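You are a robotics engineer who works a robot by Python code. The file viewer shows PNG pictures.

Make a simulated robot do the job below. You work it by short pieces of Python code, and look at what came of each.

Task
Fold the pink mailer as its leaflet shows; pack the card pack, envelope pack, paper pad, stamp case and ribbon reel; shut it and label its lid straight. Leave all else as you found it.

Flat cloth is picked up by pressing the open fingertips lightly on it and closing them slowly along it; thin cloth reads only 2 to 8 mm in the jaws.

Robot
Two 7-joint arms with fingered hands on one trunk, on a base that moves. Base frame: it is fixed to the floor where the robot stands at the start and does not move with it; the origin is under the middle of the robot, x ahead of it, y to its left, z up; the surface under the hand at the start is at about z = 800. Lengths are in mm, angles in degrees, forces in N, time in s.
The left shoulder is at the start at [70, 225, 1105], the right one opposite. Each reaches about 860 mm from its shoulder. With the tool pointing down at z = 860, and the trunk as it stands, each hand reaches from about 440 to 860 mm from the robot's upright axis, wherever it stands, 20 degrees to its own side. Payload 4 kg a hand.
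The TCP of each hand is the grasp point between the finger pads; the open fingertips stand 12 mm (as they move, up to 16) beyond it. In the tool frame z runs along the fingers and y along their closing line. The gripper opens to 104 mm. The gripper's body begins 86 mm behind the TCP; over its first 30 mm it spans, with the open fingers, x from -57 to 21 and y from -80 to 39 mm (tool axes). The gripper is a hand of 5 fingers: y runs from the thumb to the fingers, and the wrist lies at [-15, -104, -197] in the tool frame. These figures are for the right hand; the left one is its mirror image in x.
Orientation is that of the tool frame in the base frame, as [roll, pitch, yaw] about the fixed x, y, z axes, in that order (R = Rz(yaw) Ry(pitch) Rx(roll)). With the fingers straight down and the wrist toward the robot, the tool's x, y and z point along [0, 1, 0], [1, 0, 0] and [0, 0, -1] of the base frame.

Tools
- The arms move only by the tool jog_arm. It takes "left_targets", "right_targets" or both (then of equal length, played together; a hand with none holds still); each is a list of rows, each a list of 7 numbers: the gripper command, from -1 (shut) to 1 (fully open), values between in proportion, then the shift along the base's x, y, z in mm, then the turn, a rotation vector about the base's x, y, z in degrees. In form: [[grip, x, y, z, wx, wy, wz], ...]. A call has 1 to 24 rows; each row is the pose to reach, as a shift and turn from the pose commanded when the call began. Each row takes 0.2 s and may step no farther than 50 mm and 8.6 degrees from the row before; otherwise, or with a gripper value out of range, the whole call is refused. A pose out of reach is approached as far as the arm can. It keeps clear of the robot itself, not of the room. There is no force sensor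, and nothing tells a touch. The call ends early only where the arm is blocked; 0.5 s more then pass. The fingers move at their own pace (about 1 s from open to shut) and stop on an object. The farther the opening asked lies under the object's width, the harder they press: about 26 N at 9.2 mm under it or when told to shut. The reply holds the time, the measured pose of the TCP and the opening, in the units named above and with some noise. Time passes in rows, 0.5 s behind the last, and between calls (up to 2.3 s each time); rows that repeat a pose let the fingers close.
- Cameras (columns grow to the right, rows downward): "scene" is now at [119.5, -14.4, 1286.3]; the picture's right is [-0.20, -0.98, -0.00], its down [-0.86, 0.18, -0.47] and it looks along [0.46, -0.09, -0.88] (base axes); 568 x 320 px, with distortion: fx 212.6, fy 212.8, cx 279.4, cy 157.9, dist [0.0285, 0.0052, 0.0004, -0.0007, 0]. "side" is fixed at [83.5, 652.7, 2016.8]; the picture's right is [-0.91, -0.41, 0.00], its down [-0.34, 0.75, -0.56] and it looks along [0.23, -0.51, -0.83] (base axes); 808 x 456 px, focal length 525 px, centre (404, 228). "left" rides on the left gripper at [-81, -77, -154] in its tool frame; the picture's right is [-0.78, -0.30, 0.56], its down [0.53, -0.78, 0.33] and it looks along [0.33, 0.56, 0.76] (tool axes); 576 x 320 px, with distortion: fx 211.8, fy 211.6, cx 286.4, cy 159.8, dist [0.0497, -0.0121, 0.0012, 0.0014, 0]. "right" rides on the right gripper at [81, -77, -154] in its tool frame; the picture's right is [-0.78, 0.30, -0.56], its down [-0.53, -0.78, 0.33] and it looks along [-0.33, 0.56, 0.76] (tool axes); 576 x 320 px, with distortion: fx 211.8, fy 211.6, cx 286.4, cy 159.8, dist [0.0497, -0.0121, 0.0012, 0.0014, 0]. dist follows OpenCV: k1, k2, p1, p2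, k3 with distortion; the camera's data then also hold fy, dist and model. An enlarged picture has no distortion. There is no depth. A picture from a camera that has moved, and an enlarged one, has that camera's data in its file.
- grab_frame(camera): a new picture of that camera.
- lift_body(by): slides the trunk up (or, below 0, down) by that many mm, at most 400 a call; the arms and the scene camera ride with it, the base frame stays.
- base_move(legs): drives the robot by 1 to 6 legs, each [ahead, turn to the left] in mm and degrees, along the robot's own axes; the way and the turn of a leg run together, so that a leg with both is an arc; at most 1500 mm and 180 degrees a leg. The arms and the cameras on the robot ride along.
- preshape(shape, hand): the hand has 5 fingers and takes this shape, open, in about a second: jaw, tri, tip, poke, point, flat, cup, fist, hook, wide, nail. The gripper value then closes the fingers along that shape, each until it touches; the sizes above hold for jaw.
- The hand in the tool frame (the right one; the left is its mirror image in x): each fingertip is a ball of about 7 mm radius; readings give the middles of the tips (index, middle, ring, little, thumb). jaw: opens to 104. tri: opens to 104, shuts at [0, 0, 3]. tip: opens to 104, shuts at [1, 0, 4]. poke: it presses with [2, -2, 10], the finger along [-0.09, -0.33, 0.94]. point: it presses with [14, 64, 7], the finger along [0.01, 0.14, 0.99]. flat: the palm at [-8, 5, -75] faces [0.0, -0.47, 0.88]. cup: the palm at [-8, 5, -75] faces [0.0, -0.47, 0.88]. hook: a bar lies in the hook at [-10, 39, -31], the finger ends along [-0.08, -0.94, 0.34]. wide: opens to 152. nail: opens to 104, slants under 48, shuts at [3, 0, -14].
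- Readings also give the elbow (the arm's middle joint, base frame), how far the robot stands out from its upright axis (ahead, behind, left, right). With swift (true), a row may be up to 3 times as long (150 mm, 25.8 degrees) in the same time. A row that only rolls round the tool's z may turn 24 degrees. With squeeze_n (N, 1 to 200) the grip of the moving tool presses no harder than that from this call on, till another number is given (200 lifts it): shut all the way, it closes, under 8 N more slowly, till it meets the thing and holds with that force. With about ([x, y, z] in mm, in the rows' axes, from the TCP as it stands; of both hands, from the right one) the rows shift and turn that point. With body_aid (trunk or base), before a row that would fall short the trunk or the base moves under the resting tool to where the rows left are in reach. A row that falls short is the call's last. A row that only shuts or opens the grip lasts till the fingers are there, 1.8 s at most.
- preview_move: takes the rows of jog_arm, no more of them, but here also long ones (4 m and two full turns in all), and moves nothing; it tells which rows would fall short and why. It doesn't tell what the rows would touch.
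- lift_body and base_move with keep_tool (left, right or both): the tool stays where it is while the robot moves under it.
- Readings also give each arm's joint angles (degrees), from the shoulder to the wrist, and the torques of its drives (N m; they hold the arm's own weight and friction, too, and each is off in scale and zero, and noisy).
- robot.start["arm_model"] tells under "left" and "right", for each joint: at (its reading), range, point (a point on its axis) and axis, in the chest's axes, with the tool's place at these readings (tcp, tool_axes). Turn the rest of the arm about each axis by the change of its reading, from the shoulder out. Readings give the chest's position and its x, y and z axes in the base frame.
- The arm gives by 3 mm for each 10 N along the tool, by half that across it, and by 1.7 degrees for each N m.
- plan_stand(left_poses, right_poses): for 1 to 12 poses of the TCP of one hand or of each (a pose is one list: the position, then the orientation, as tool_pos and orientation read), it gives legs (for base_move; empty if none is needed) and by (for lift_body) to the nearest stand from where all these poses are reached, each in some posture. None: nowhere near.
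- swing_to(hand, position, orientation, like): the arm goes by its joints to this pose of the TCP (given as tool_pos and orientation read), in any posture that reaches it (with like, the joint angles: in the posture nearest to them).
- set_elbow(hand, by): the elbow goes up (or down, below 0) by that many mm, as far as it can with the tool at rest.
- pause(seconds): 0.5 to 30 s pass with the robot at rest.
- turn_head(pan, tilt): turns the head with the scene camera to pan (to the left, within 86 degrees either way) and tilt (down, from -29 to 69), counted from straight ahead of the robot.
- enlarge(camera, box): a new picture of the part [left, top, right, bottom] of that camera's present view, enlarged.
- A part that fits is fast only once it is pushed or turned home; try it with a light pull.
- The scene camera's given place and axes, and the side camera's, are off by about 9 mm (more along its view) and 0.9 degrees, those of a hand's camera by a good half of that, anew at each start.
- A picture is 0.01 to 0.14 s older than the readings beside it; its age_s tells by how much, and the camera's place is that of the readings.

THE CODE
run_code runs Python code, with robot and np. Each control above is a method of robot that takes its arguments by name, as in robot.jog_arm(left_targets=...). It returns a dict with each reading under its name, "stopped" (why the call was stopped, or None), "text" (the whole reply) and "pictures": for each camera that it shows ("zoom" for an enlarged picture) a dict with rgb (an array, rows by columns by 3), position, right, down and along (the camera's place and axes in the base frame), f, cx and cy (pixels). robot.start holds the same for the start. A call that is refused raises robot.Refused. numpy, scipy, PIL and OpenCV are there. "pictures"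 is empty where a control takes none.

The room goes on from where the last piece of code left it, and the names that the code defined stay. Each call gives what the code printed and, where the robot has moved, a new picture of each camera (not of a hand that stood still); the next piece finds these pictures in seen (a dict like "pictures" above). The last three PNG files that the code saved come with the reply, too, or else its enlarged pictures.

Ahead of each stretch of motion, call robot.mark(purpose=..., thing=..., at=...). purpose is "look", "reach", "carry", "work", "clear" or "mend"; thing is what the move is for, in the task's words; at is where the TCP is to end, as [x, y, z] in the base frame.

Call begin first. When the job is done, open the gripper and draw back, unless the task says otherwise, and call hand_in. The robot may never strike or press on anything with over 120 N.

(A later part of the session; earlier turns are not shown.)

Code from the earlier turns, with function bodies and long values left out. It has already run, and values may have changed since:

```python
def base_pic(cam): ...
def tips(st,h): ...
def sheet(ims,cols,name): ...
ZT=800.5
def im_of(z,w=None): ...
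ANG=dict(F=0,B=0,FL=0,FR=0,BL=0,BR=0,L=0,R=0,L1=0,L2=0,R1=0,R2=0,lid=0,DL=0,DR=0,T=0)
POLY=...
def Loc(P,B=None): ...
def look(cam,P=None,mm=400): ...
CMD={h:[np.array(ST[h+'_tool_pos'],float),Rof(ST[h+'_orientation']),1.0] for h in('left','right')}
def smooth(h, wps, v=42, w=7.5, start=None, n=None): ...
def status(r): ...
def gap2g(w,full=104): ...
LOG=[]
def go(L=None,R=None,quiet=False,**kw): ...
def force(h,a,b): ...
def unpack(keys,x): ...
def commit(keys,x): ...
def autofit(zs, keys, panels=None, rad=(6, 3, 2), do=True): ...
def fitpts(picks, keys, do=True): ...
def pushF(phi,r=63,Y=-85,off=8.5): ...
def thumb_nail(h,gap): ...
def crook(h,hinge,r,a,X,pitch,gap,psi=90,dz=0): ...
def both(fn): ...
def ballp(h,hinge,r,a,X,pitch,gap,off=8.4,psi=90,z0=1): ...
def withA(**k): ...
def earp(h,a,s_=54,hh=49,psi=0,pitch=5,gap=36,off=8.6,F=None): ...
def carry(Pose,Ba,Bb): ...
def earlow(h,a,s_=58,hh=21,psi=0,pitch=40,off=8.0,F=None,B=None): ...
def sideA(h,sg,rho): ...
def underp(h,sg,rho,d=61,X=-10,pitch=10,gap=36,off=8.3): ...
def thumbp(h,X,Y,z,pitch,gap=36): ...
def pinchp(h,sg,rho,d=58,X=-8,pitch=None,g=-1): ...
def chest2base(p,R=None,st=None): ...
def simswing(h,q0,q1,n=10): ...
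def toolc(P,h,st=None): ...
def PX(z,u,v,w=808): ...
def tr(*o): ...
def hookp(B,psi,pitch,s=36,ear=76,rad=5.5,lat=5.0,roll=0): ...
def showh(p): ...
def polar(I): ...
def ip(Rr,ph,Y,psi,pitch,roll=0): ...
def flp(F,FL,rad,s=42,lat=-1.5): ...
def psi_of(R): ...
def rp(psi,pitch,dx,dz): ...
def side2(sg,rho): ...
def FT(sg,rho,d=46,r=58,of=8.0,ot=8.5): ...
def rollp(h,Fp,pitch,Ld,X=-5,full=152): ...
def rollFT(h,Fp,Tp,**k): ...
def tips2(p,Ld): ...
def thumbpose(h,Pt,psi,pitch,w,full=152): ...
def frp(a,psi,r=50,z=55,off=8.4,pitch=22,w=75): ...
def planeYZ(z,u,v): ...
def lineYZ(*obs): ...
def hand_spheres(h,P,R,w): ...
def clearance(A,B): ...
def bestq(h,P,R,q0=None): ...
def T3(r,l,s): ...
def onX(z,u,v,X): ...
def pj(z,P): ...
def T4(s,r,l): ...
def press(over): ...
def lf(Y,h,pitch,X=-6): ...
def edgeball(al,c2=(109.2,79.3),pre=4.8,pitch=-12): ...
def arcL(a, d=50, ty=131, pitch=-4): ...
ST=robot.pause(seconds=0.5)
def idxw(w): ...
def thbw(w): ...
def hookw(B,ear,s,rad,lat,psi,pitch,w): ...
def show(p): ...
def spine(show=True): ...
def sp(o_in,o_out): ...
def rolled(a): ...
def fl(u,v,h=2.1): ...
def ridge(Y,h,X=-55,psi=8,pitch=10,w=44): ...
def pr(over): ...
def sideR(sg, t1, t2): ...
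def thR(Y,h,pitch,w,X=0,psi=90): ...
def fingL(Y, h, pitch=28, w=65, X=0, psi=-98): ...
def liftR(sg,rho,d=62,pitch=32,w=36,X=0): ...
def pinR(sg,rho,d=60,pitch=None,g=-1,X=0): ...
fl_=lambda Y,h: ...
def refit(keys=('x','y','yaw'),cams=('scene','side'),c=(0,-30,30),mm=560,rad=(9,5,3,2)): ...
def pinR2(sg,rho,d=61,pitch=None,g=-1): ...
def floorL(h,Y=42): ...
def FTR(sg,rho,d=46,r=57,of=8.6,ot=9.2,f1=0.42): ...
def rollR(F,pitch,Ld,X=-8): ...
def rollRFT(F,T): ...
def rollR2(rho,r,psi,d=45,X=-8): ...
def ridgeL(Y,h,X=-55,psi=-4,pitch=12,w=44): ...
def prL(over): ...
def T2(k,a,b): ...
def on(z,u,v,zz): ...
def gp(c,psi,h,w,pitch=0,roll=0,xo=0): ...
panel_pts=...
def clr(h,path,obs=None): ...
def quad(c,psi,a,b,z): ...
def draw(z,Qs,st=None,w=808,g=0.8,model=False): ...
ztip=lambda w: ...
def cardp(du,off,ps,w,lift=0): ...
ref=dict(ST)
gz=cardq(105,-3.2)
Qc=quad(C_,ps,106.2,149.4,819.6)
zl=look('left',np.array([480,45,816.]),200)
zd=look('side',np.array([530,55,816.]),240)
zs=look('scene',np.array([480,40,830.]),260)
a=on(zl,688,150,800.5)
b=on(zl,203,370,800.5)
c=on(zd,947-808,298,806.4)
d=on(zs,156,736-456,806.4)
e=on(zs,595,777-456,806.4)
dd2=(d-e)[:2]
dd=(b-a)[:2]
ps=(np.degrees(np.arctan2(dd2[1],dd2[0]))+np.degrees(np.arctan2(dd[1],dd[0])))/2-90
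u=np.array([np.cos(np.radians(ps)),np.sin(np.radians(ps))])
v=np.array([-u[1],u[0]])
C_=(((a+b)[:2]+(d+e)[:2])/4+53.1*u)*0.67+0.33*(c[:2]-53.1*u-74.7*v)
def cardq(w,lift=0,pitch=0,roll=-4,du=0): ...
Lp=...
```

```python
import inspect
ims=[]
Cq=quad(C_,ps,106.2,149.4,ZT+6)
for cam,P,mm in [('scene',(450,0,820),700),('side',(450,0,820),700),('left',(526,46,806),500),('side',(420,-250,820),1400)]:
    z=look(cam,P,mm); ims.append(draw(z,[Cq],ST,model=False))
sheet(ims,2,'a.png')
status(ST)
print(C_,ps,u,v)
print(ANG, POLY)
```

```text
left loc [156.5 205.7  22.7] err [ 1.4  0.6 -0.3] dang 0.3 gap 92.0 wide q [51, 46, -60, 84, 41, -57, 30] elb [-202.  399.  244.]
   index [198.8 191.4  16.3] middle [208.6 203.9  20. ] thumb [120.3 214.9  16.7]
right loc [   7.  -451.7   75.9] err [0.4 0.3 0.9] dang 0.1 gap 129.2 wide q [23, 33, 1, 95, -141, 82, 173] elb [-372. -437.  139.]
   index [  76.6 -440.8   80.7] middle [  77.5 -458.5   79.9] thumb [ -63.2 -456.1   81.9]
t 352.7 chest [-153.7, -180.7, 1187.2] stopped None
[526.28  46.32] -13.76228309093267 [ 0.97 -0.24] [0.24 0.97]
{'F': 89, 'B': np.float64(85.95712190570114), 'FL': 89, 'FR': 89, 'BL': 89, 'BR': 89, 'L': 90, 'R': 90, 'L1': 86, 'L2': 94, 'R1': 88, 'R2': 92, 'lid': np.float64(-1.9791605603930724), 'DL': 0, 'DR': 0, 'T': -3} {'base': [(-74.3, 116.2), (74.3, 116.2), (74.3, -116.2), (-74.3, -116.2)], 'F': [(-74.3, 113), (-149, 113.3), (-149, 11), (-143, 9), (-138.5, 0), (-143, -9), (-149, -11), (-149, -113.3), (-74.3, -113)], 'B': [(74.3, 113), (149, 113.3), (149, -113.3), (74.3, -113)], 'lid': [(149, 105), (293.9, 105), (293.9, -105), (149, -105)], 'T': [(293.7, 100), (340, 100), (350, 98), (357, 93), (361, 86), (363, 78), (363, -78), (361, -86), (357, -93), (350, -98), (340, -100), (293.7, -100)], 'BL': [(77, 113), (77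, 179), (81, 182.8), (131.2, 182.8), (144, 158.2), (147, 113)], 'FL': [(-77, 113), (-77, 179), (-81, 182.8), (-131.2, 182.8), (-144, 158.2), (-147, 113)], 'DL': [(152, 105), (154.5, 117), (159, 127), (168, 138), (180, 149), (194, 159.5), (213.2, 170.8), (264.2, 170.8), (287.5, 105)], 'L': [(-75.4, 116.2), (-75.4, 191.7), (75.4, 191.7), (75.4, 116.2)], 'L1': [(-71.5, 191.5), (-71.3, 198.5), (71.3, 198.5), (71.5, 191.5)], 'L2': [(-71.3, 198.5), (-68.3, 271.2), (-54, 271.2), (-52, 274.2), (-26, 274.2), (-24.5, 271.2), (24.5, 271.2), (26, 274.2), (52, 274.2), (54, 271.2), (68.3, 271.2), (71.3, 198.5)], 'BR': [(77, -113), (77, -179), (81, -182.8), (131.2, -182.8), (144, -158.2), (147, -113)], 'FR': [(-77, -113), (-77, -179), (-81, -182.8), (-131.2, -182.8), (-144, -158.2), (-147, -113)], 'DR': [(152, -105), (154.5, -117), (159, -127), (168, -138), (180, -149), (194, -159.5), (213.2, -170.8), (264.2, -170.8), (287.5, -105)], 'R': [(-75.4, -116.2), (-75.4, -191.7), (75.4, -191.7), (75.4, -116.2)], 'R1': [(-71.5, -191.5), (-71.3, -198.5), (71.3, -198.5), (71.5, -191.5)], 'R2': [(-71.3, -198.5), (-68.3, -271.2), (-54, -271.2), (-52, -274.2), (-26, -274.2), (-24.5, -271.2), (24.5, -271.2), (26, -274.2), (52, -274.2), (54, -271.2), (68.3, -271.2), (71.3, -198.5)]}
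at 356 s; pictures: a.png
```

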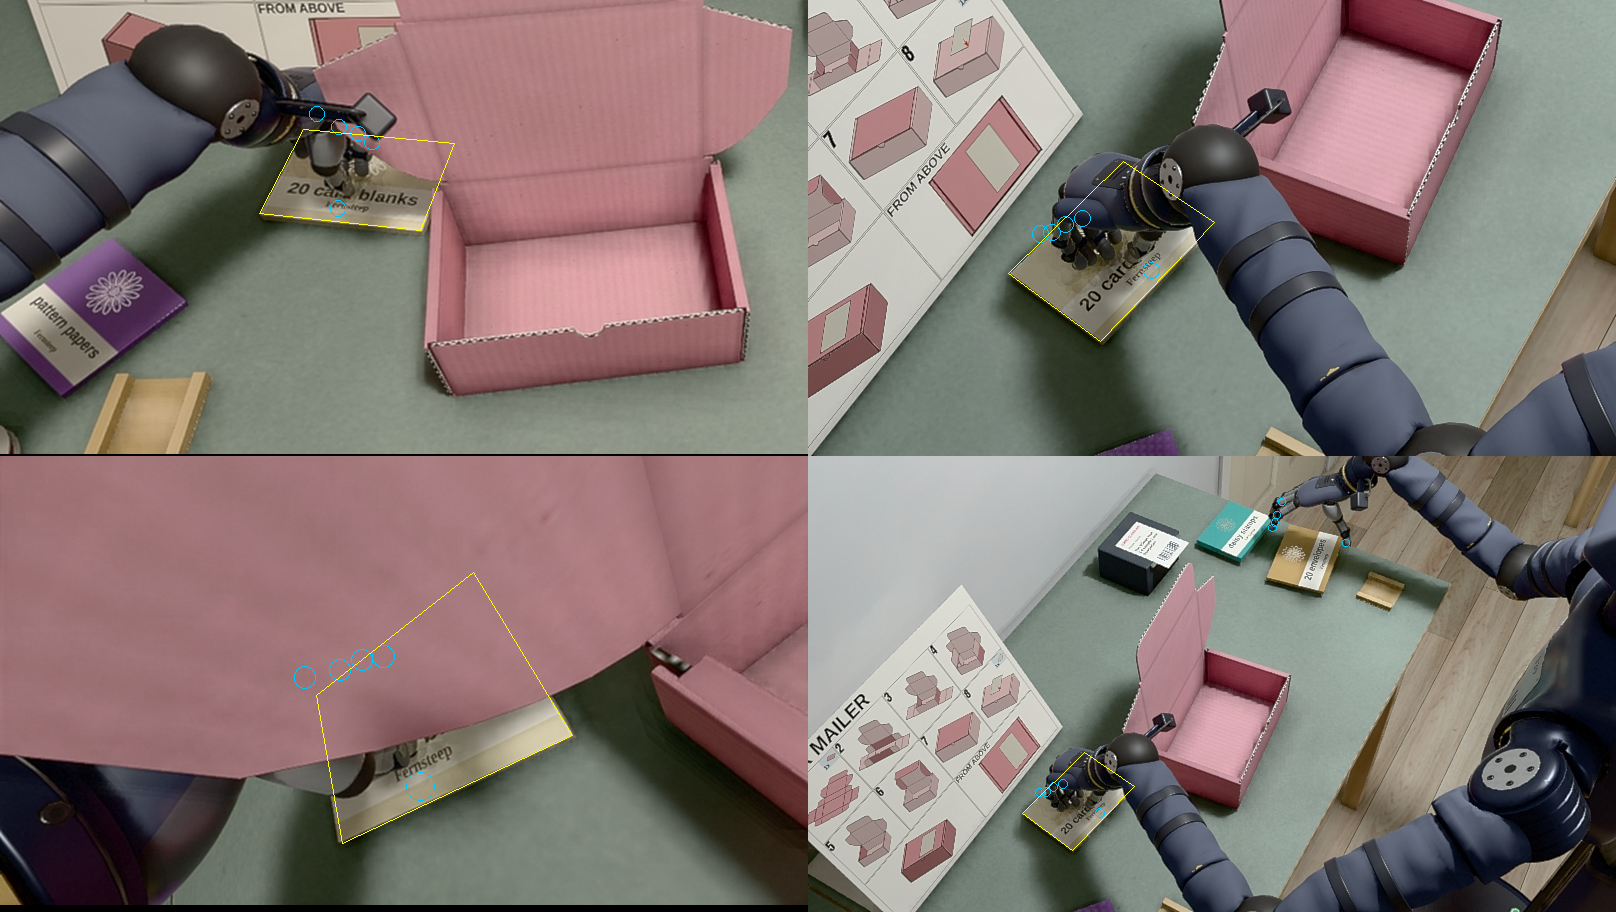

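```python
ST=robot.pause(seconds=0.5); status(ST)
print(ST['left_fingertips'])
p0=robot.start['pictures']
ims=[im_of(p0['side'],808), im_of(base_pic('side'),808)]
sheet(ims,2,'a.png')
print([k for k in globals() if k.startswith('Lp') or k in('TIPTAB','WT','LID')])
# table of fingertip readings against opening in the wide shape
rows=[]
for s in LOG:
    for h in('left','right'):
        if s.get(h+'_shape')=='wide': 
            t=np.array(s[h+'_fingertips'],float); 
            if h=='left': t[:,0]*=-1
            rows.append((s[h+'_finger_gap'],h,t))
rows.sort(key=lambda r:r[0]); last=-9
for g,h,t in rows:
    if g-last>1.5: print(g,h,t.tolist()); last=g
```

```text
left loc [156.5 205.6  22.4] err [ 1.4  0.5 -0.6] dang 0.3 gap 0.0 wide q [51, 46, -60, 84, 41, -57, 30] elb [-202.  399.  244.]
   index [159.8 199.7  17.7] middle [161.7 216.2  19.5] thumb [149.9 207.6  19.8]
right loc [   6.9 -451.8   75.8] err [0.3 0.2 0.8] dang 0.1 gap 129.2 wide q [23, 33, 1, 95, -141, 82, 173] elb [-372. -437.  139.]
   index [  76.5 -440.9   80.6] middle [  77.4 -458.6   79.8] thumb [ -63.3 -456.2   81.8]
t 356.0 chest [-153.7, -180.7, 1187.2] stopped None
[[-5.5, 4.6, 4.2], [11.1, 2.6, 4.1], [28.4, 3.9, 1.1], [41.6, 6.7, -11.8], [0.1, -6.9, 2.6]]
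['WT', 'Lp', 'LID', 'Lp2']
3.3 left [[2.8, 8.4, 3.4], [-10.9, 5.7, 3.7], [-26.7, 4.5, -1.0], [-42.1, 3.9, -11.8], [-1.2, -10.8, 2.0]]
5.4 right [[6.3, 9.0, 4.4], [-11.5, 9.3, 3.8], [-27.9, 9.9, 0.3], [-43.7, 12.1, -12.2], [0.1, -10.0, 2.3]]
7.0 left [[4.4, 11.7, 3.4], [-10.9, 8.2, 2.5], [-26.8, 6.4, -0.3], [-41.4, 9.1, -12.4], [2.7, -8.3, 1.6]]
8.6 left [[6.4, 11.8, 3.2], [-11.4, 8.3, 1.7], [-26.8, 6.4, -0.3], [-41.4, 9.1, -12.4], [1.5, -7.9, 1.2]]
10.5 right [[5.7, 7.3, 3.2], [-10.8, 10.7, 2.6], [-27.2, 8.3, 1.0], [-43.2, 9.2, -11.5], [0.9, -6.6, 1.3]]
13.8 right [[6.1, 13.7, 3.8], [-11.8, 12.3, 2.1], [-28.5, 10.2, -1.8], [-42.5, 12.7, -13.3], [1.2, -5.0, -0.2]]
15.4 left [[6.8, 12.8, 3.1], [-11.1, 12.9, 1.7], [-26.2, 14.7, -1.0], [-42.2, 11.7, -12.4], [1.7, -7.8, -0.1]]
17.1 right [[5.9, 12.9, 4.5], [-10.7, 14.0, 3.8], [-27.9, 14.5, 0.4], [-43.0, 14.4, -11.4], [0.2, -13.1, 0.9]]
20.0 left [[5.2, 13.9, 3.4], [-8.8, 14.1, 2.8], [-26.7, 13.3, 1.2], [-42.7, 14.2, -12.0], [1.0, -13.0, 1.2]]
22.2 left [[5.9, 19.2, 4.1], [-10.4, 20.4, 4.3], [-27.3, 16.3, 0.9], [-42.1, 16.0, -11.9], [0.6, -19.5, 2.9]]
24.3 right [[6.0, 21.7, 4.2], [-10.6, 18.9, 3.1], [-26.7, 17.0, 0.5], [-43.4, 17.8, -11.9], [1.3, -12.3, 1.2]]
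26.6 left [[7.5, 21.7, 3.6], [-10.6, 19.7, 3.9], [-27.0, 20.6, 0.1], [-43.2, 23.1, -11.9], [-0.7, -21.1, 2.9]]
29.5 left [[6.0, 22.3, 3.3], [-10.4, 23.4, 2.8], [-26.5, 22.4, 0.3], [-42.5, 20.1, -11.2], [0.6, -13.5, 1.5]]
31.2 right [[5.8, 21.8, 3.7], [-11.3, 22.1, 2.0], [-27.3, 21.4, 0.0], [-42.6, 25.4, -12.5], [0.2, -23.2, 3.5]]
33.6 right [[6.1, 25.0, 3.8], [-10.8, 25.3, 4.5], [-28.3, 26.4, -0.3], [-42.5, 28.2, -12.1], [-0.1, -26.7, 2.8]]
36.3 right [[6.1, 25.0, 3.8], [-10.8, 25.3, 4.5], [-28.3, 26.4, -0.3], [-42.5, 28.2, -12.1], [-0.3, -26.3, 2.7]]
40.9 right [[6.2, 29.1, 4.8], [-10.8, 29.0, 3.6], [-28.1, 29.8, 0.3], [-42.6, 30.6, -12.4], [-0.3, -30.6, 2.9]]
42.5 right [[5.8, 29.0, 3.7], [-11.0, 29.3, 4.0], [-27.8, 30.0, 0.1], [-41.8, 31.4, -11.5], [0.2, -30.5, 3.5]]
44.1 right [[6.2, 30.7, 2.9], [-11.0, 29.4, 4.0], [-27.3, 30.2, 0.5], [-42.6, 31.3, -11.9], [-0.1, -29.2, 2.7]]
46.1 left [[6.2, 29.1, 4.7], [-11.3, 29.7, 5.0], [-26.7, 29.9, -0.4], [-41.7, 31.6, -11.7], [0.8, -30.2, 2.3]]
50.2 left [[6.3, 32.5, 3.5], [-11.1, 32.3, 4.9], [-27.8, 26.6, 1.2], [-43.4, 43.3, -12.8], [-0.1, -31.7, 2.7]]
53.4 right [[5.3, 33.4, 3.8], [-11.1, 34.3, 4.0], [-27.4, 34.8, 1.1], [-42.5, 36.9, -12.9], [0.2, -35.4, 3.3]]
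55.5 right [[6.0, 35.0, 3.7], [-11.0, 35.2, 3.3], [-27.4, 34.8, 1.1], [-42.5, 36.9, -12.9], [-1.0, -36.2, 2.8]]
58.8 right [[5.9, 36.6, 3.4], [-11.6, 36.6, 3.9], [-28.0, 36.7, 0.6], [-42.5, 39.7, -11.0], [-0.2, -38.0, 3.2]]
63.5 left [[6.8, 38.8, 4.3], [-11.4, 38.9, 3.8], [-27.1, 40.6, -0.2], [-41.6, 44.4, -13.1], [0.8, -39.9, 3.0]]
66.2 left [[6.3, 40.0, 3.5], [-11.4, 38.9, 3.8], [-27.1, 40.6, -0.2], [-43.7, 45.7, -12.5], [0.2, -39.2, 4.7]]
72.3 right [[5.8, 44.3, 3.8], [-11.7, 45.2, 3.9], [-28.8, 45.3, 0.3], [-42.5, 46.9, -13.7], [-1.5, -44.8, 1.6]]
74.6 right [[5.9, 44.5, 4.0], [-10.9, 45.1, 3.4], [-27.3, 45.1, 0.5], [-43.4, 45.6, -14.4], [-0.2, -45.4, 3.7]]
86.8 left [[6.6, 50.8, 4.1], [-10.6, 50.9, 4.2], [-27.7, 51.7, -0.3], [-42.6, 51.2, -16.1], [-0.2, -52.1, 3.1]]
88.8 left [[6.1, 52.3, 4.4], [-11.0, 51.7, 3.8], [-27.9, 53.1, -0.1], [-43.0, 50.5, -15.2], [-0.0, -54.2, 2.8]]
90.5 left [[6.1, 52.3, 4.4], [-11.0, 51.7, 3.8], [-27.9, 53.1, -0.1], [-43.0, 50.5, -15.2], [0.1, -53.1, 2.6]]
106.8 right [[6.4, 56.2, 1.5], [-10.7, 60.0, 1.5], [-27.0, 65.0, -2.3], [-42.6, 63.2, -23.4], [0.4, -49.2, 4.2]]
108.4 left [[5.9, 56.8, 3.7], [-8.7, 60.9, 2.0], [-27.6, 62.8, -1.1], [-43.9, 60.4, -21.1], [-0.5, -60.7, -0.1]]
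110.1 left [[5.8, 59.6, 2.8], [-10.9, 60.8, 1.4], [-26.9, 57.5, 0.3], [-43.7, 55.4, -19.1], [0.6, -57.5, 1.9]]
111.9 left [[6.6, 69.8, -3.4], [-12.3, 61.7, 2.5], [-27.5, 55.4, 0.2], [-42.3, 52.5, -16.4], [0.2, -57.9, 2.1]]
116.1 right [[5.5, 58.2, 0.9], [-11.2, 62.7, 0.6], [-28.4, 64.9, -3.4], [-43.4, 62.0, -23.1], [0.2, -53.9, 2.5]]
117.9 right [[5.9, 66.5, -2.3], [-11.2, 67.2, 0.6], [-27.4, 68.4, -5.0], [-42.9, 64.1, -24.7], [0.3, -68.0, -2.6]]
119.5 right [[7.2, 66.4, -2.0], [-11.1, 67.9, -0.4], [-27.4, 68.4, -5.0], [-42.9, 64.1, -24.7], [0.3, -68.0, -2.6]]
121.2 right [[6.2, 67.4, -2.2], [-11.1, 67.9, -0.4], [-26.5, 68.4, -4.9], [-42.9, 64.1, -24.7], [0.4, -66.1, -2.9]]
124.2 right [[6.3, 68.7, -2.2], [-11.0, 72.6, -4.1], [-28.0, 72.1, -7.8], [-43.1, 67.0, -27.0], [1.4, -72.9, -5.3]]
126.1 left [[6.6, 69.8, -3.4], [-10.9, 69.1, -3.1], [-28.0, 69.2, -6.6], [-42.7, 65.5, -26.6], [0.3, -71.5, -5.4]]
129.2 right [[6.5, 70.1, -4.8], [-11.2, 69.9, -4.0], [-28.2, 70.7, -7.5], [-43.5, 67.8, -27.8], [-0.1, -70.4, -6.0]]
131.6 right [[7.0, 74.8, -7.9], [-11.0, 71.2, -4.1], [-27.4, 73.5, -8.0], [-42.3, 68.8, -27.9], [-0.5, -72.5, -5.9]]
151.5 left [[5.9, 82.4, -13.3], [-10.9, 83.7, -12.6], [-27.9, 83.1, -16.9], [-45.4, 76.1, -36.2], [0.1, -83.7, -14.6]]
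at 356 s; pictures: scene, left, side, a.png
```

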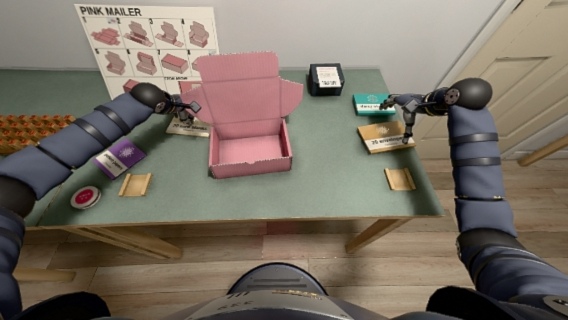

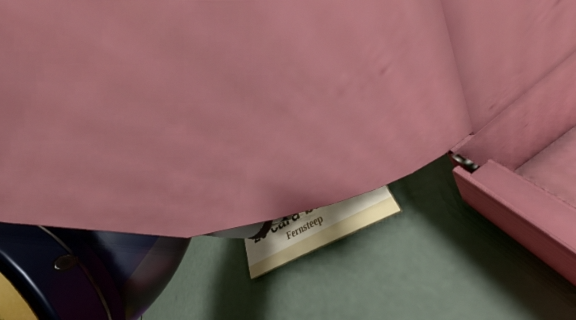

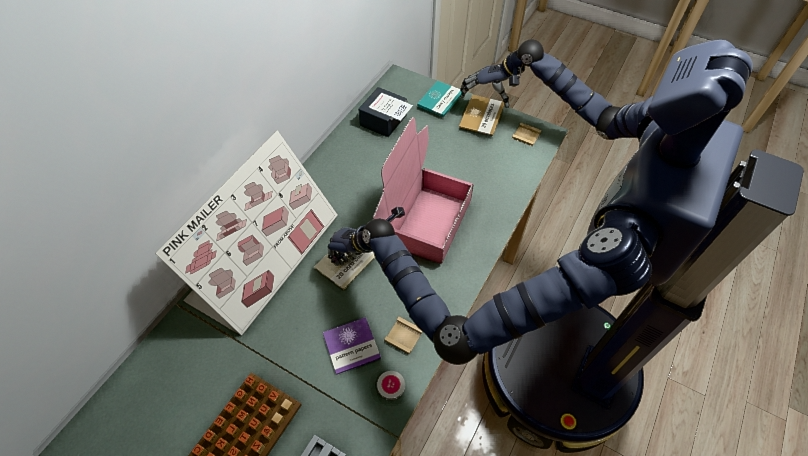

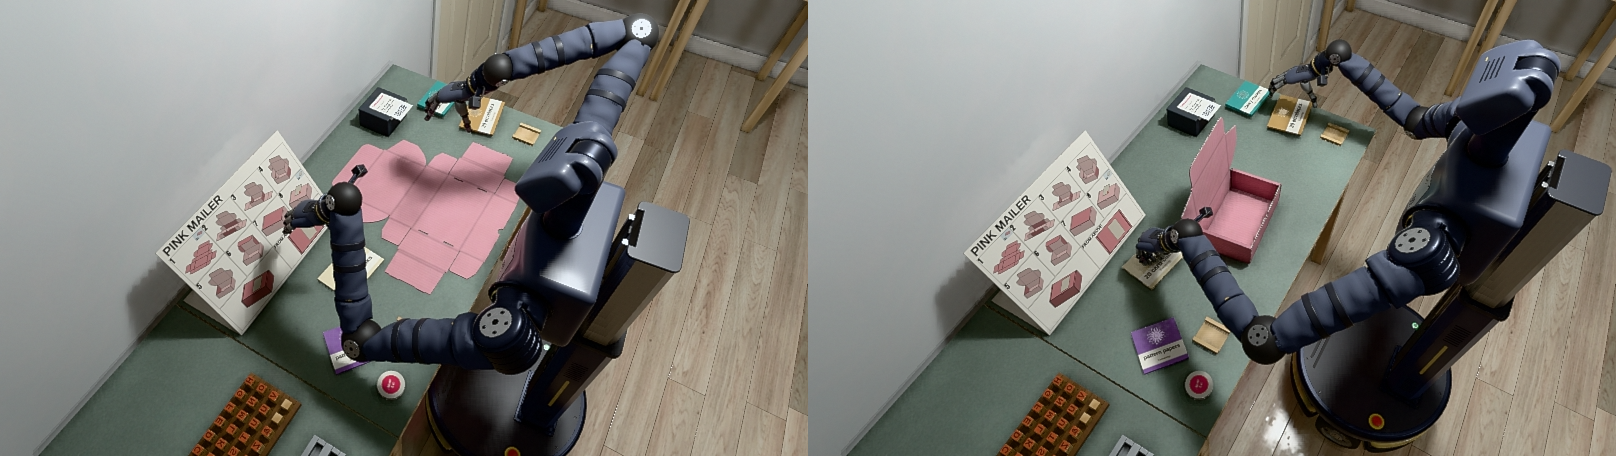

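```python
from PIL import Image
a=Image.fromarray(p0['side']['rgb']).crop((300,220,460,410)).resize((800,950),Image.LANCZOS)
z=robot.enlarge(camera='side',box=[300,220,460,410])['pictures']['zoom']
b=Image.fromarray(z['rgb']); b=b.resize((800,int(800*b.height/b.width)),Image.LANCZOS)
sheet([a,b],2,'a.png')
```

```text
at 356 s; pictures: a.png
```

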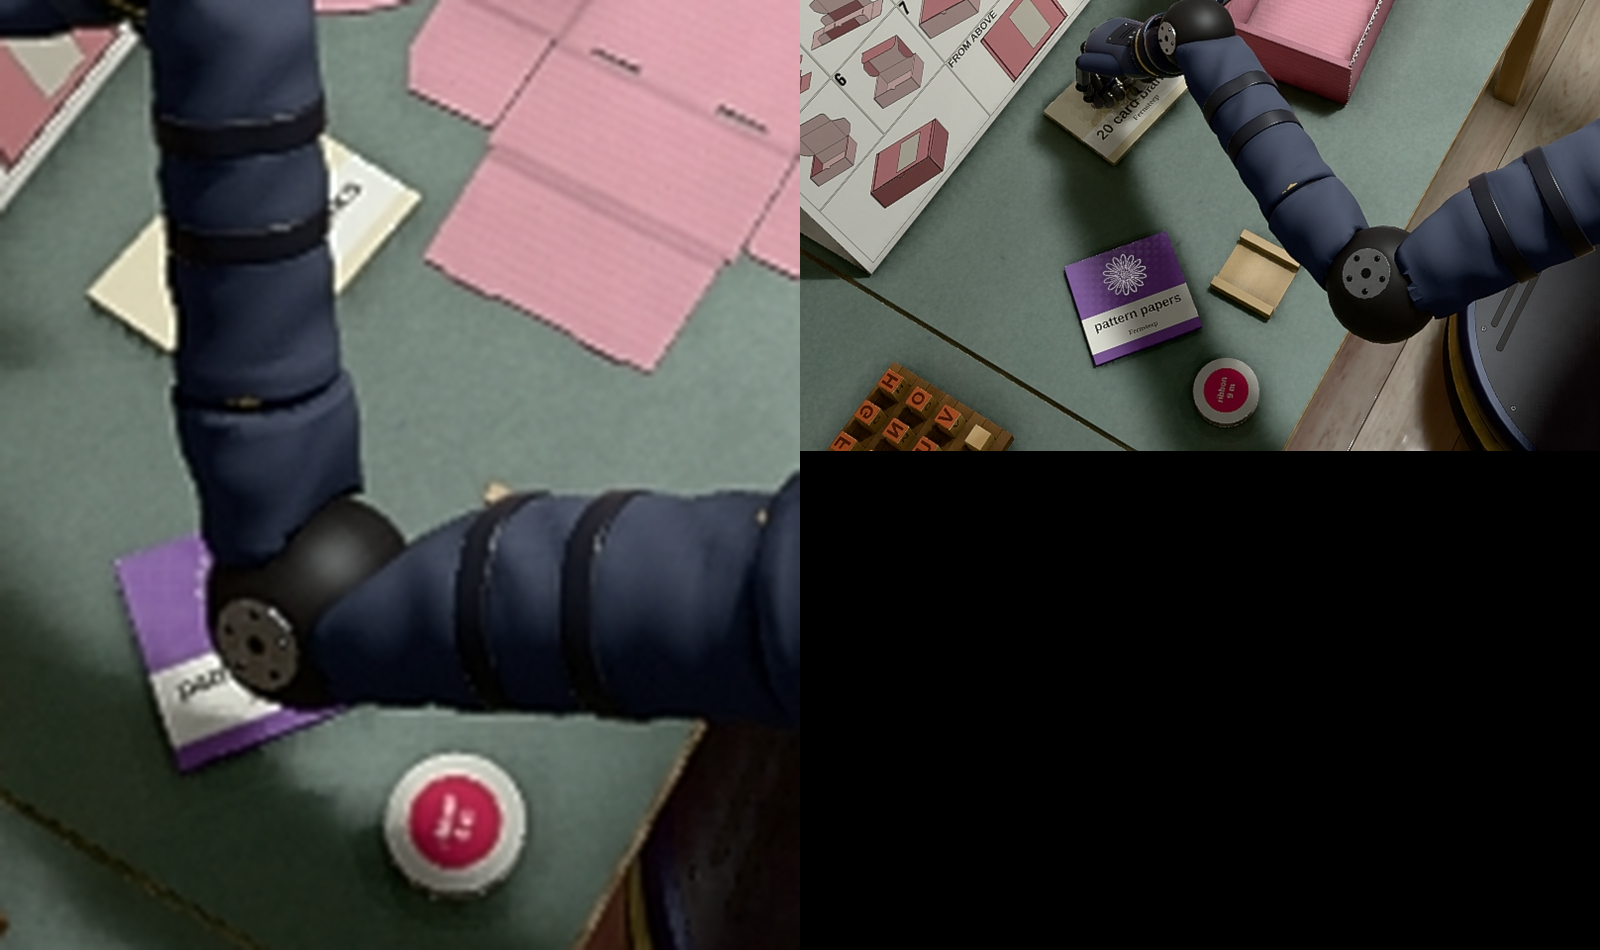

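```python
LID=panel_pts(['lid','DL','DR','T','B','L','R','F'])
def cq(w,lift=0,pitch=0,roll=-4,du=0,dv=0,C=None): return gp((C_ if C is None else C)+du*u+dv*v,ps,7.6+ztip(w)+lift,w,pitch,roll,5)
for roll in (4,2,0,-2,-4):
    print(roll,[ (du,dv,clr('left',[cq(120,0,0,roll,du,dv)])[0]) for du,dv in((-3,0),(-3,8),(-20,8),(-35,8),(-50,8),(-35,20))])
print(Loc(CMD['left'][0]), CMD['left'][0][:2]-C_, (CMD['left'][0][:2]-C_)@u,(CMD['left'][0][:2]-C_)@v)
a=cq(120,0,0,0,-3,0); print(a[0][:2]-C_,(a[0][:2]-C_)@v)
# where the tips would be
for w,roll in((122,0),(108,-4),(108,-3),(108,-2)):
    P,R,g=cq(w,0,0,roll)
    T=np.array([[-6,w/2+6.7,ztip(w)+0.6],[11,w/2+6.7,ztip(w)+0.6],[27.5,w/2+7,ztip(w)-2.9],[0,-w/2-7.8,ztip(w)-0.4]])
    Q=P+T@R.T; print(w,roll,[( round((q[:2]-C_)@u,1),round((q[:2]-C_)@v,1),round(q[2]-ZT,1)) for q in Q])
```

```text
4 [(-3, 0, 7.1), (-3, 8, 5.1), (-20, 8, 21.4), (-35, 8, 24.4), (-50, 8, 26.4), (-35, 20, 32.7)]
2 [(-3, 0, 6.3), (-3, 8, 4.3), (-20, 8, 20.4), (-35, 8, 29.1), (-50, 8, 30.4), (-35, 20, 31.7)]
0 [(-3, 0, 4.9), (-3, 8, 2.9), (-20, 8, 19.3), (-35, 8, 33.7), (-50, 8, 34.4), (-35, 20, 30.8)]
-2 [(-3, 0, 3.9), (-3, 8, 1.9), (-20, 8, 18.1), (-35, 8, 32.5), (-50, 8, 38.5), (-35, 20, 29.4)]
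-4 [(-3, 0, 2.9), (-3, 8, 0.8), (-20, 8, 17.0), (-35, 8, 31.5), (-50, 8, 42.6), (-35, 20, 28.6)]
[155.07 205.19  23.04] [-9.47  2.4 ] -9.77303804656187 0.08047262601726635
[-4.1  -4.14] -4.999999999999981
122 0 [(np.float64(67.7), np.float64(-11.0), np.float64(7.0)), (np.float64(67.7), np.float64(6.0), np.float64(7.0)), (np.float64(68.0), np.float64(22.5), np.float64(10.5)), (np.float64(-68.8), np.float64(-5.0), np.float64(8.0))]
108 -4 [(np.float64(60.7), np.float64(-11.1), np.float64(7.8)), (np.float64(60.7), np.float64(5.8), np.float64(6.6)), (np.float64(61.0), np.float64(22.5), np.float64(8.9)), (np.float64(-61.8), np.float64(-5.1), np.float64(8.4))]
108 -3 [(np.float64(60.7), np.float64(-11.1), np.float64(7.6)), (np.float64(60.7), np.float64(5.9), np.float64(6.7)), (np.float64(61.0), np.float64(22.5), np.float64(9.3)), (np.float64(-61.8), np.float64(-5.1), np.float64(8.3))]
108 -2 [(np.float64(60.7), np.float64(-11.1), np.float64(7.4)), (np.float64(60.7), np.float64(5.9), np.float64(6.8)), (np.float64(61.0), np.float64(22.5), np.float64(9.7)), (np.float64(-61.8), np.float64(-5.0), np.float64(8.2))]
at 356 s; pictures: none, as the robot has not moved
```

```python
A1=cq(123,9,0,3,-5); A2=cq(123,0.3,0,1,-4)
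p=[]
P0,R0c,_=CMD['left']
# fingers open while the hand eases over; then down
p+=smooth('left',[[ (P0+A1[0])/2+[0,0,3],None,A1[2]]],n=3); p=[(a[0],a[1],A1[2]) for a in p]
p+=smooth('left',[A1],start=p[-1],n=3)
p+=smooth('left',[A2],start=p[-1],n=2)
print(clr('left',p))
robot.mark(purpose='reach',thing='card pack',at=A2[0].tolist())
go(p,squeeze_n=8)
t=tips(ST,'left'); print([(round((q[:2]-C_)@u,1),round((q[:2]-C_)@v,1),round(q[2]-ZT,1)) for q in t])
ref=dict(ST)
ims=[draw(look(cam,np.r_[C_,806],300),[Cq],ST) for cam in('scene','side')]; sheet(ims,2,'a.png')
```

```text
[8.8, 7.7, 6.7, 8.8, 10.3, 9.3, 8.0, 6.5]
left loc [159.3 198.4   5.7] err [-0.  -0.4  0.4] dang 0.1 gap 122.8 wide q [50, 45, -59, 79, 47, -52, 26] elb [-204.  397.  235.]
   index [223.6 174.6   8.4] middle [227.7 191.4   7.1] thumb [ 92.7 215.3   9.5]
right loc [   6.9 -451.7   75.9] err [0.3 0.3 0.9] dang 0.1 gap 129.2 wide q [23, 33, 1, 95, -141, 82, 173] elb [-372. -437.  139.]
   index [  76.5 -440.8   80.7] middle [  77.4 -458.5   79.9] thumb [ -63.3 -456.1   81.9]
t 358.1 chest [-153.8, -180.6, 1187.2] stopped None
[(np.float64(64.3), np.float64(-12.0), np.float64(8.4)), (np.float64(64.0), np.float64(5.3), np.float64(7.1)), (np.float64(64.7), np.float64(22.6), np.float64(11.4)), (np.float64(62.4), np.float64(36.9), np.float64(31.0)), (np.float64(-72.7), np.float64(-6.0), np.float64(9.5))]
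at 358 s; pictures: scene, left, side, a.png
```

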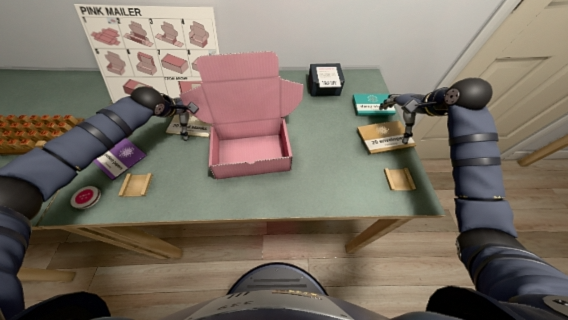

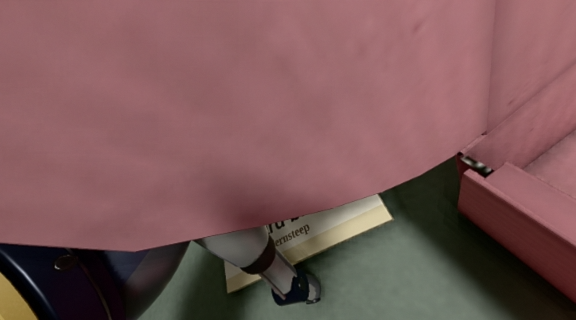

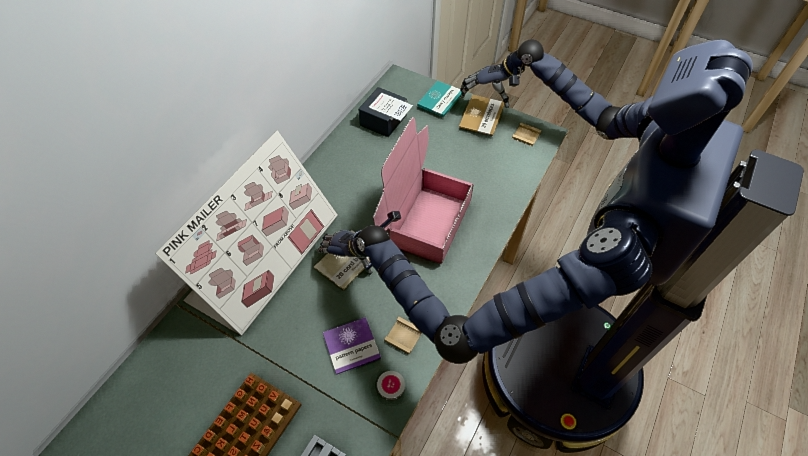

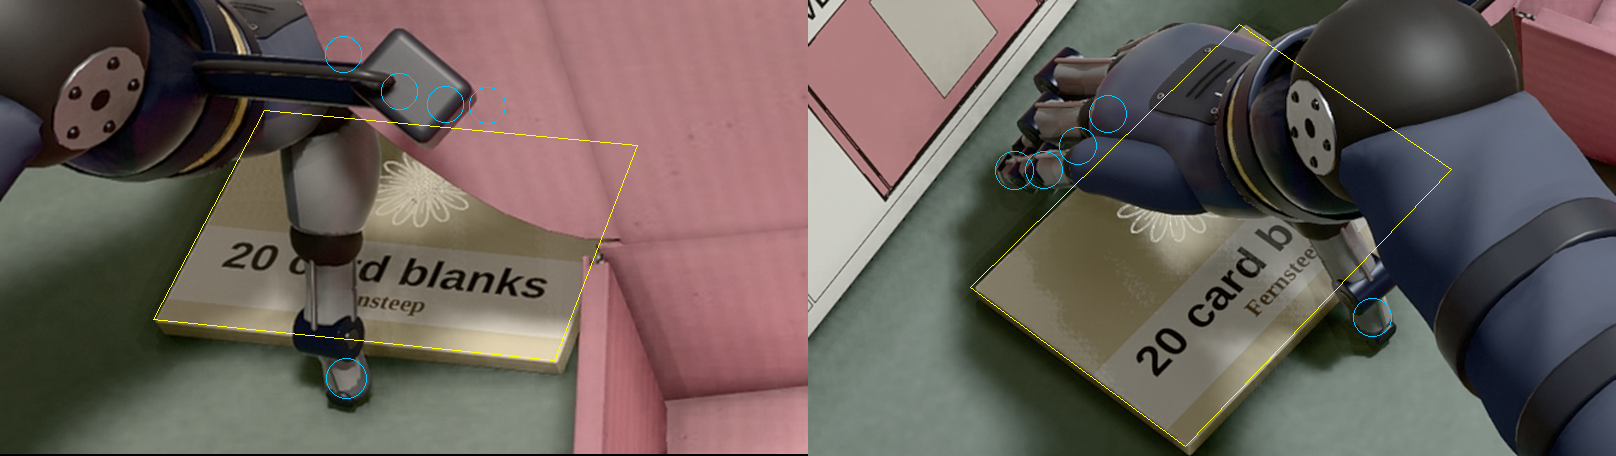

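```python
B1=cq(116,-0.8,0.7,-1.5,-14); B2=cq(110,-2.2,0.7,-4,-27)
p=smooth('left',[B1,B2],n=5)
print(clr('left',p))
robot.mark(purpose='reach',thing='card pack',at=B2[0].tolist())
go(p,quiet=True,squeeze_n=8)
def rel(st,C): return [tuple(np.round([(q[:2]-C)@u,(q[:2]-C)@v,q[2]-ZT],1).tolist()) for q in tips(st,'left')]
C2=C_-27*u
print(ST['left_finger_gap'],rel(ST,C2),force('left',ref,ST)[0].round(1))
go([(B2[0],B2[1],gap2g(90,152))]*2,squeeze_n=8)
print(ST['left_finger_gap'],rel(ST,C2),force('left',ref,ST)[0].round(1))
Cq=quad(C2,ps,106.2,149.4,ZT+6)
ims=[draw(look(cam,np.r_[C2,806],260),[Cq],ST) for cam in('scene','side','left')]; sheet(ims,2,'a.png')
```

```text
[10.0, 14.1, 18.3, 22.7, 27.7]
111.8 [(61.1, -12.0, 8.8), (62.1, 4.8, 6.2), (60.7, 21.2, 8.0), (56.2, 38.1, 24.7), (-56.3, -5.6, 5.3)] [ 3.3 -0.2  0.3]
left loc [138.2 205.    7.9] err [1.  0.3 0.8] dang 0.4 gap 99.0 wide q [46, 50, -57, 84, 52, -48, 27] elb [-223.  419.  240.]
   index [194.9 184.8   6.9] middle [200.  199.8   6.5] thumb [ 82.9 219.4   5.4]
right loc [   6.6 -451.8   75.8] err [0.  0.1 0.8] dang 0.2 gap 129.2 wide q [23, 33, 1, 95, -141, 82, 173] elb [-372. -437.  139.]
   index [  76.2 -441.    80.6] middle [  77.1 -458.7   79.8] thumb [ -63.6 -456.3   81.8]
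t 360.5 chest [-154.1, -180.9, 1187.3] stopped None
99.0 [(61.0, -9.5, 6.9), (62.0, 6.4, 6.5), (63.3, 22.8, 8.0), (55.8, 39.8, 23.3), (-56.1, -4.6, 5.4)] [ 3.  -1.   1.8]
at 360 s; pictures: scene, left, side, a.png
```

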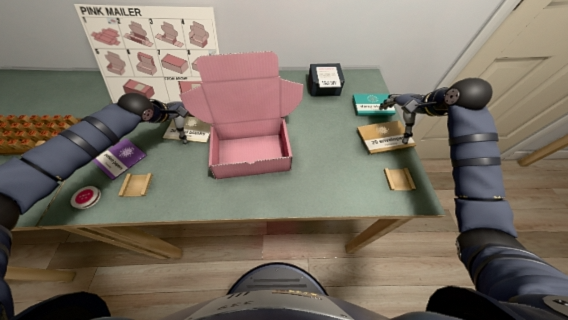

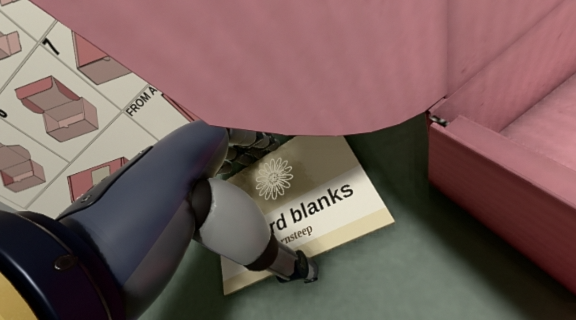

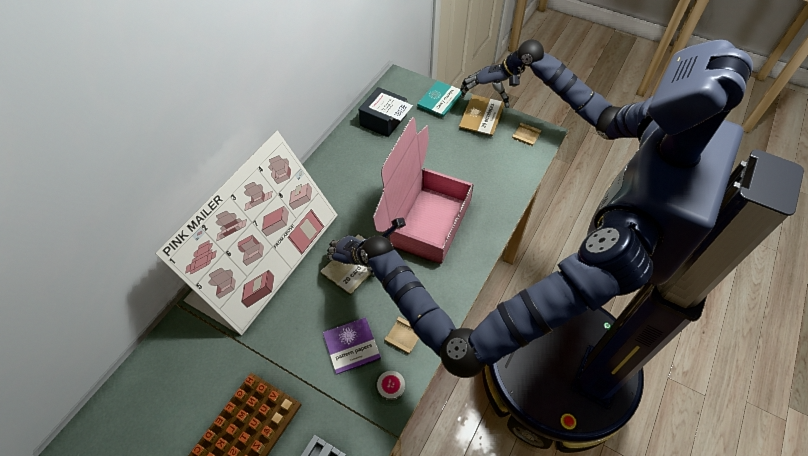

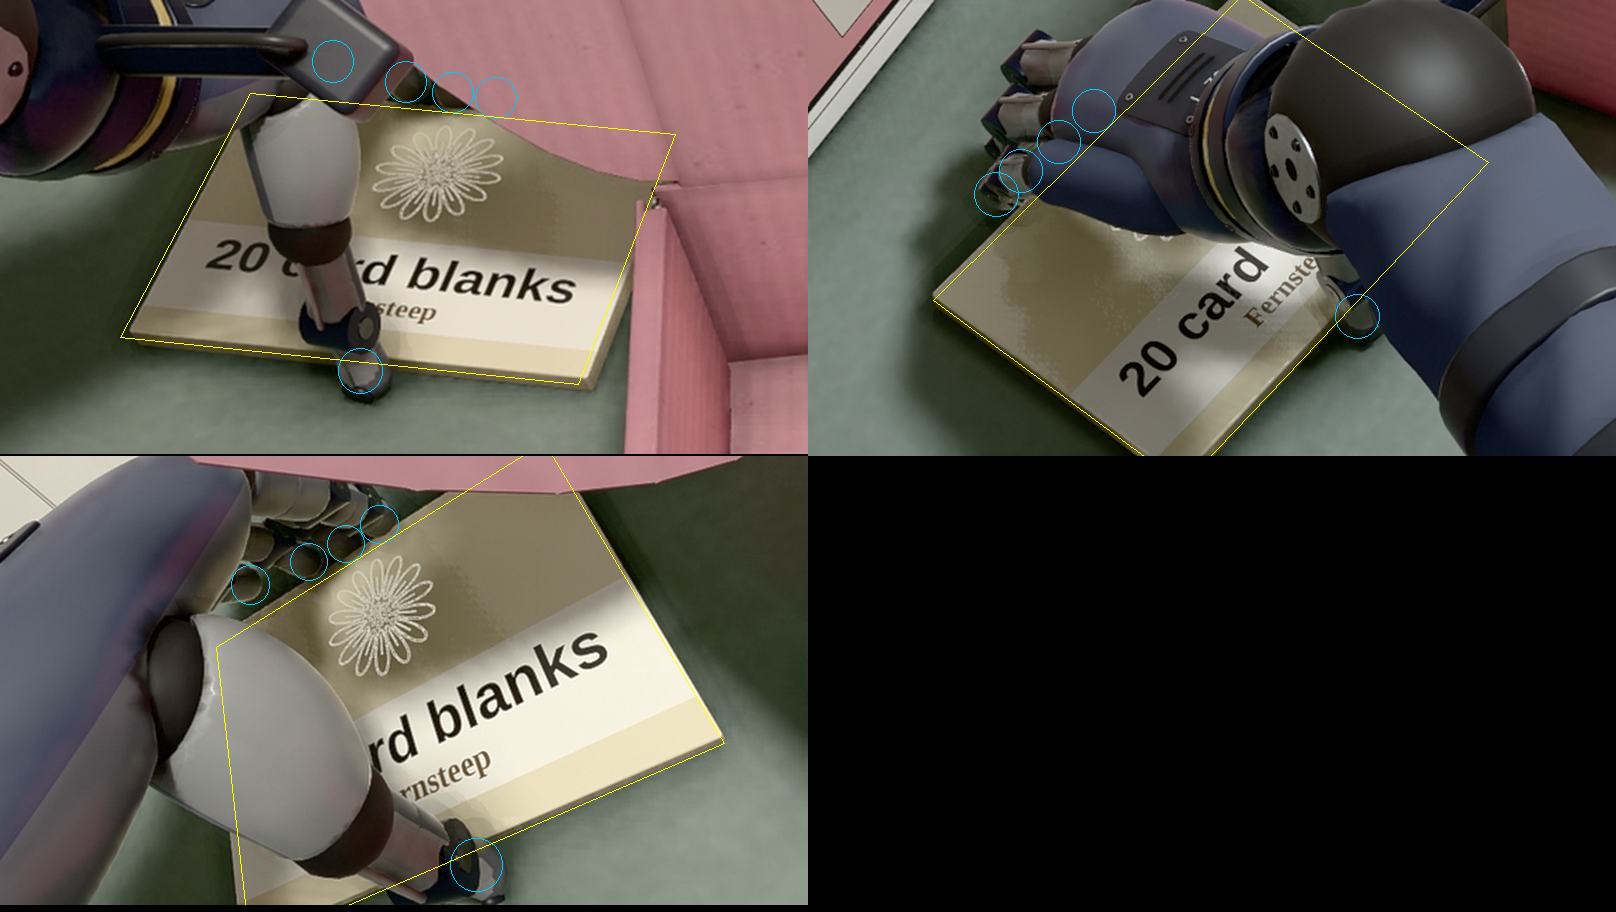

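```python
P,R,g=CMD['left']
robot.mark(purpose='carry',thing='card pack',at=(P+[0,0,18]).tolist())
go([(P+[0,0,dz],R,g) for dz in(2,5,10,18)],squeeze_n=8)
print(ST['left_finger_gap'],rel(ST,C2),force('left',ref,ST)[0].round(1))
Cq=quad(C2,ps,106.2,149.4,ZT+6+16)
ims=[draw(look(cam,np.r_[C2,816],260),[Cq],ST) for cam in('scene','side','left')]; sheet(ims,2,'a.png')
```

```text
left loc [137.5 205.7  25.3] err [0.4 1.  0.2] dang 0.2 gap 92.1 wide q [47, 51, -56, 86, 53, -50, 27] elb [-226.  425.  244.]
   index [183.3 188.6  21.4] middle [190.3 202.1  20.8] thumb [ 92.5 217.2  19.2]
right loc [   7.  -451.7   75.9] err [0.4 0.3 0.9] dang 0.1 gap 129.2 wide q [23, 33, 1, 95, -141, 82, 173] elb [-372. -437.  139.]
   index [  76.6 -440.7   80.7] middle [  77.5 -458.4   79.9] thumb [ -63.2 -456.3   81.9]
t 361.8 chest [-153.8, -180.7, 1187.2] stopped None
92.1 [(48.7, -8.8, 21.4), (52.0, 6.1, 20.8), (62.5, 23.2, 25.2), (52.0, 39.7, 39.0), (-46.3, -4.3, 19.2)] [ 1.6 -0.6 -1.5]
at 362 s; pictures: scene, left, side, a.png
```

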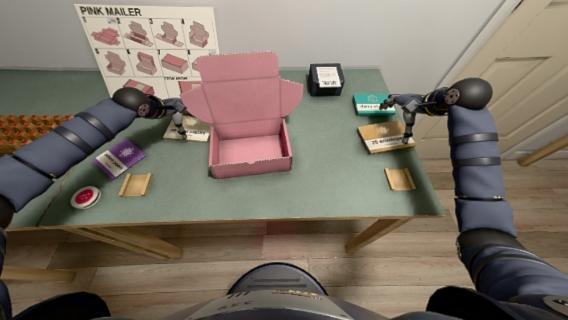

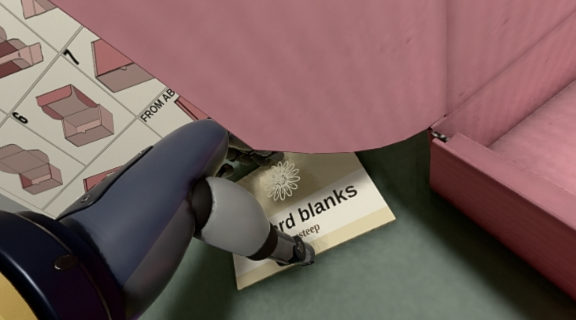

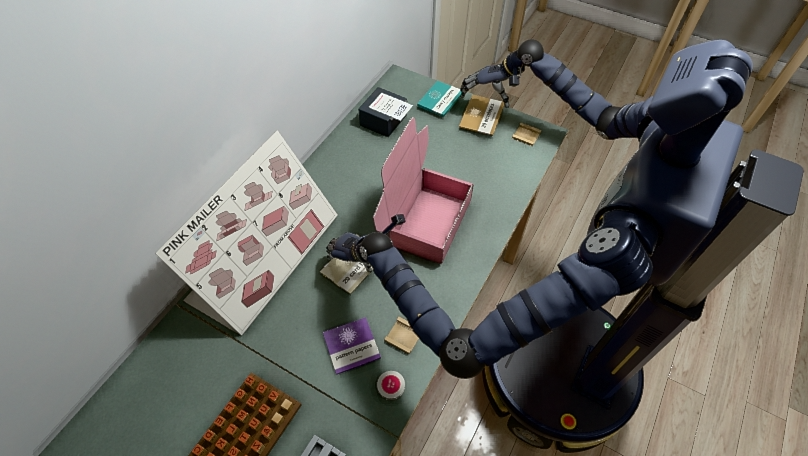

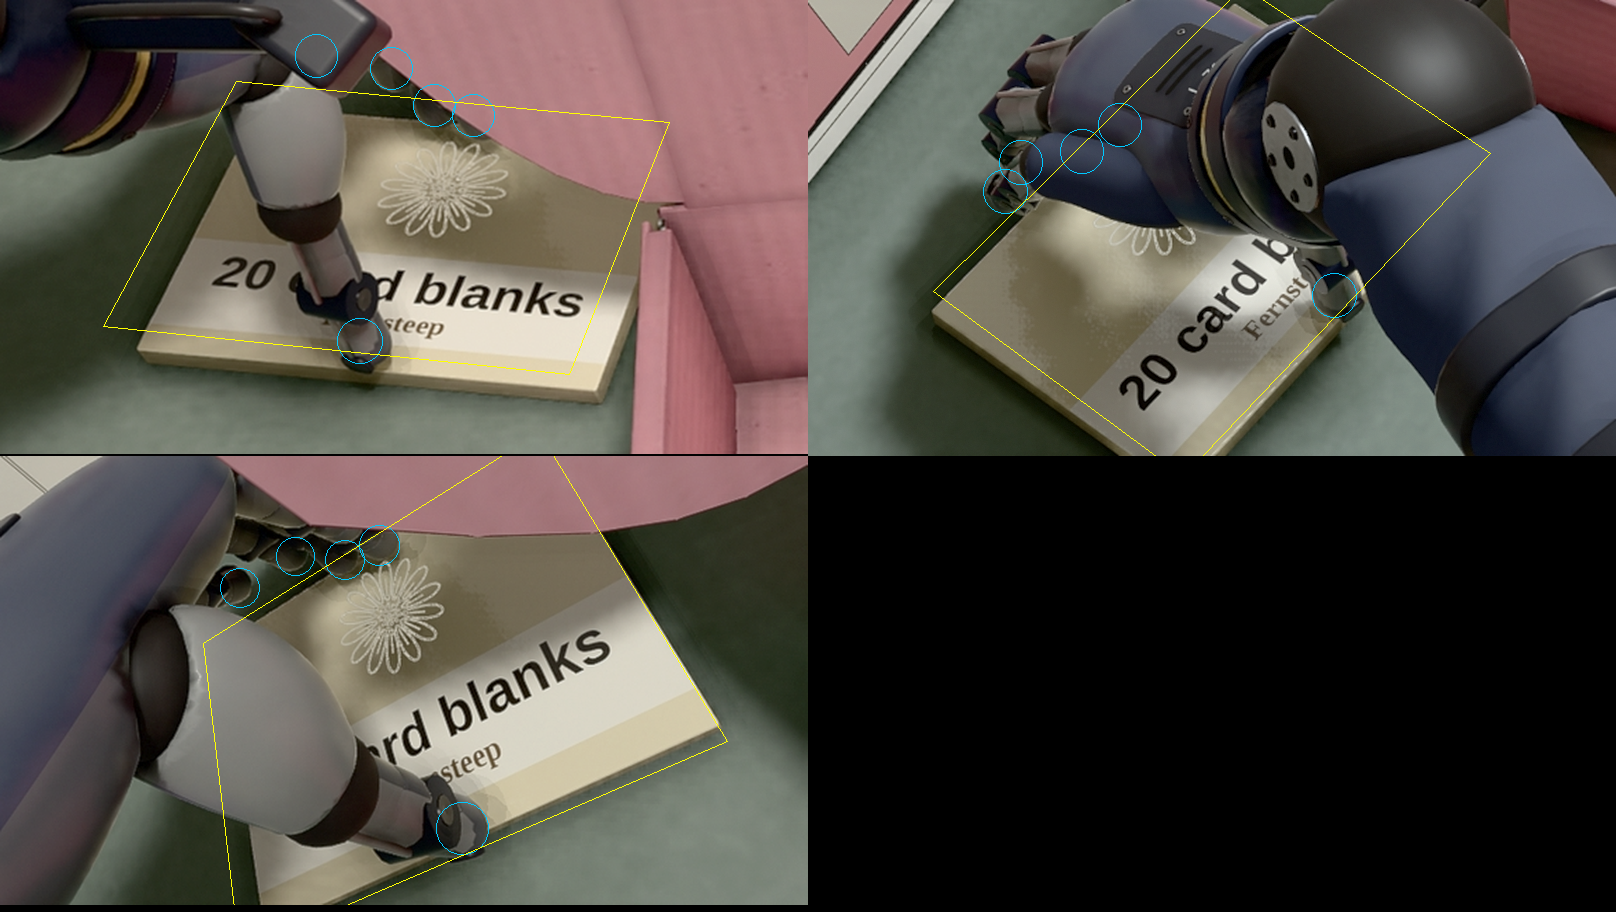

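```python
ims=[]
tR=tips(ST,'right'); tL=tips(ST,'left')
for cam,P,mm in [('side',ST['right_tool_pos']+np.array([0,0,30]),260),('scene',ST['right_tool_pos']+np.array([0,0,30]),260),('right',tR[1]+[0,0,15],130),('right',tR[4]+[0,0,15],100),('left',tL[1]+[0,0,10],130),('left',tL[4]+[0,0,10],90)]:
    ims.append(draw(look(cam,P,mm),[],ST,g=0.6))
sheet(ims,2,'a.png')
```

```text
at 362 s; pictures: a.png
```

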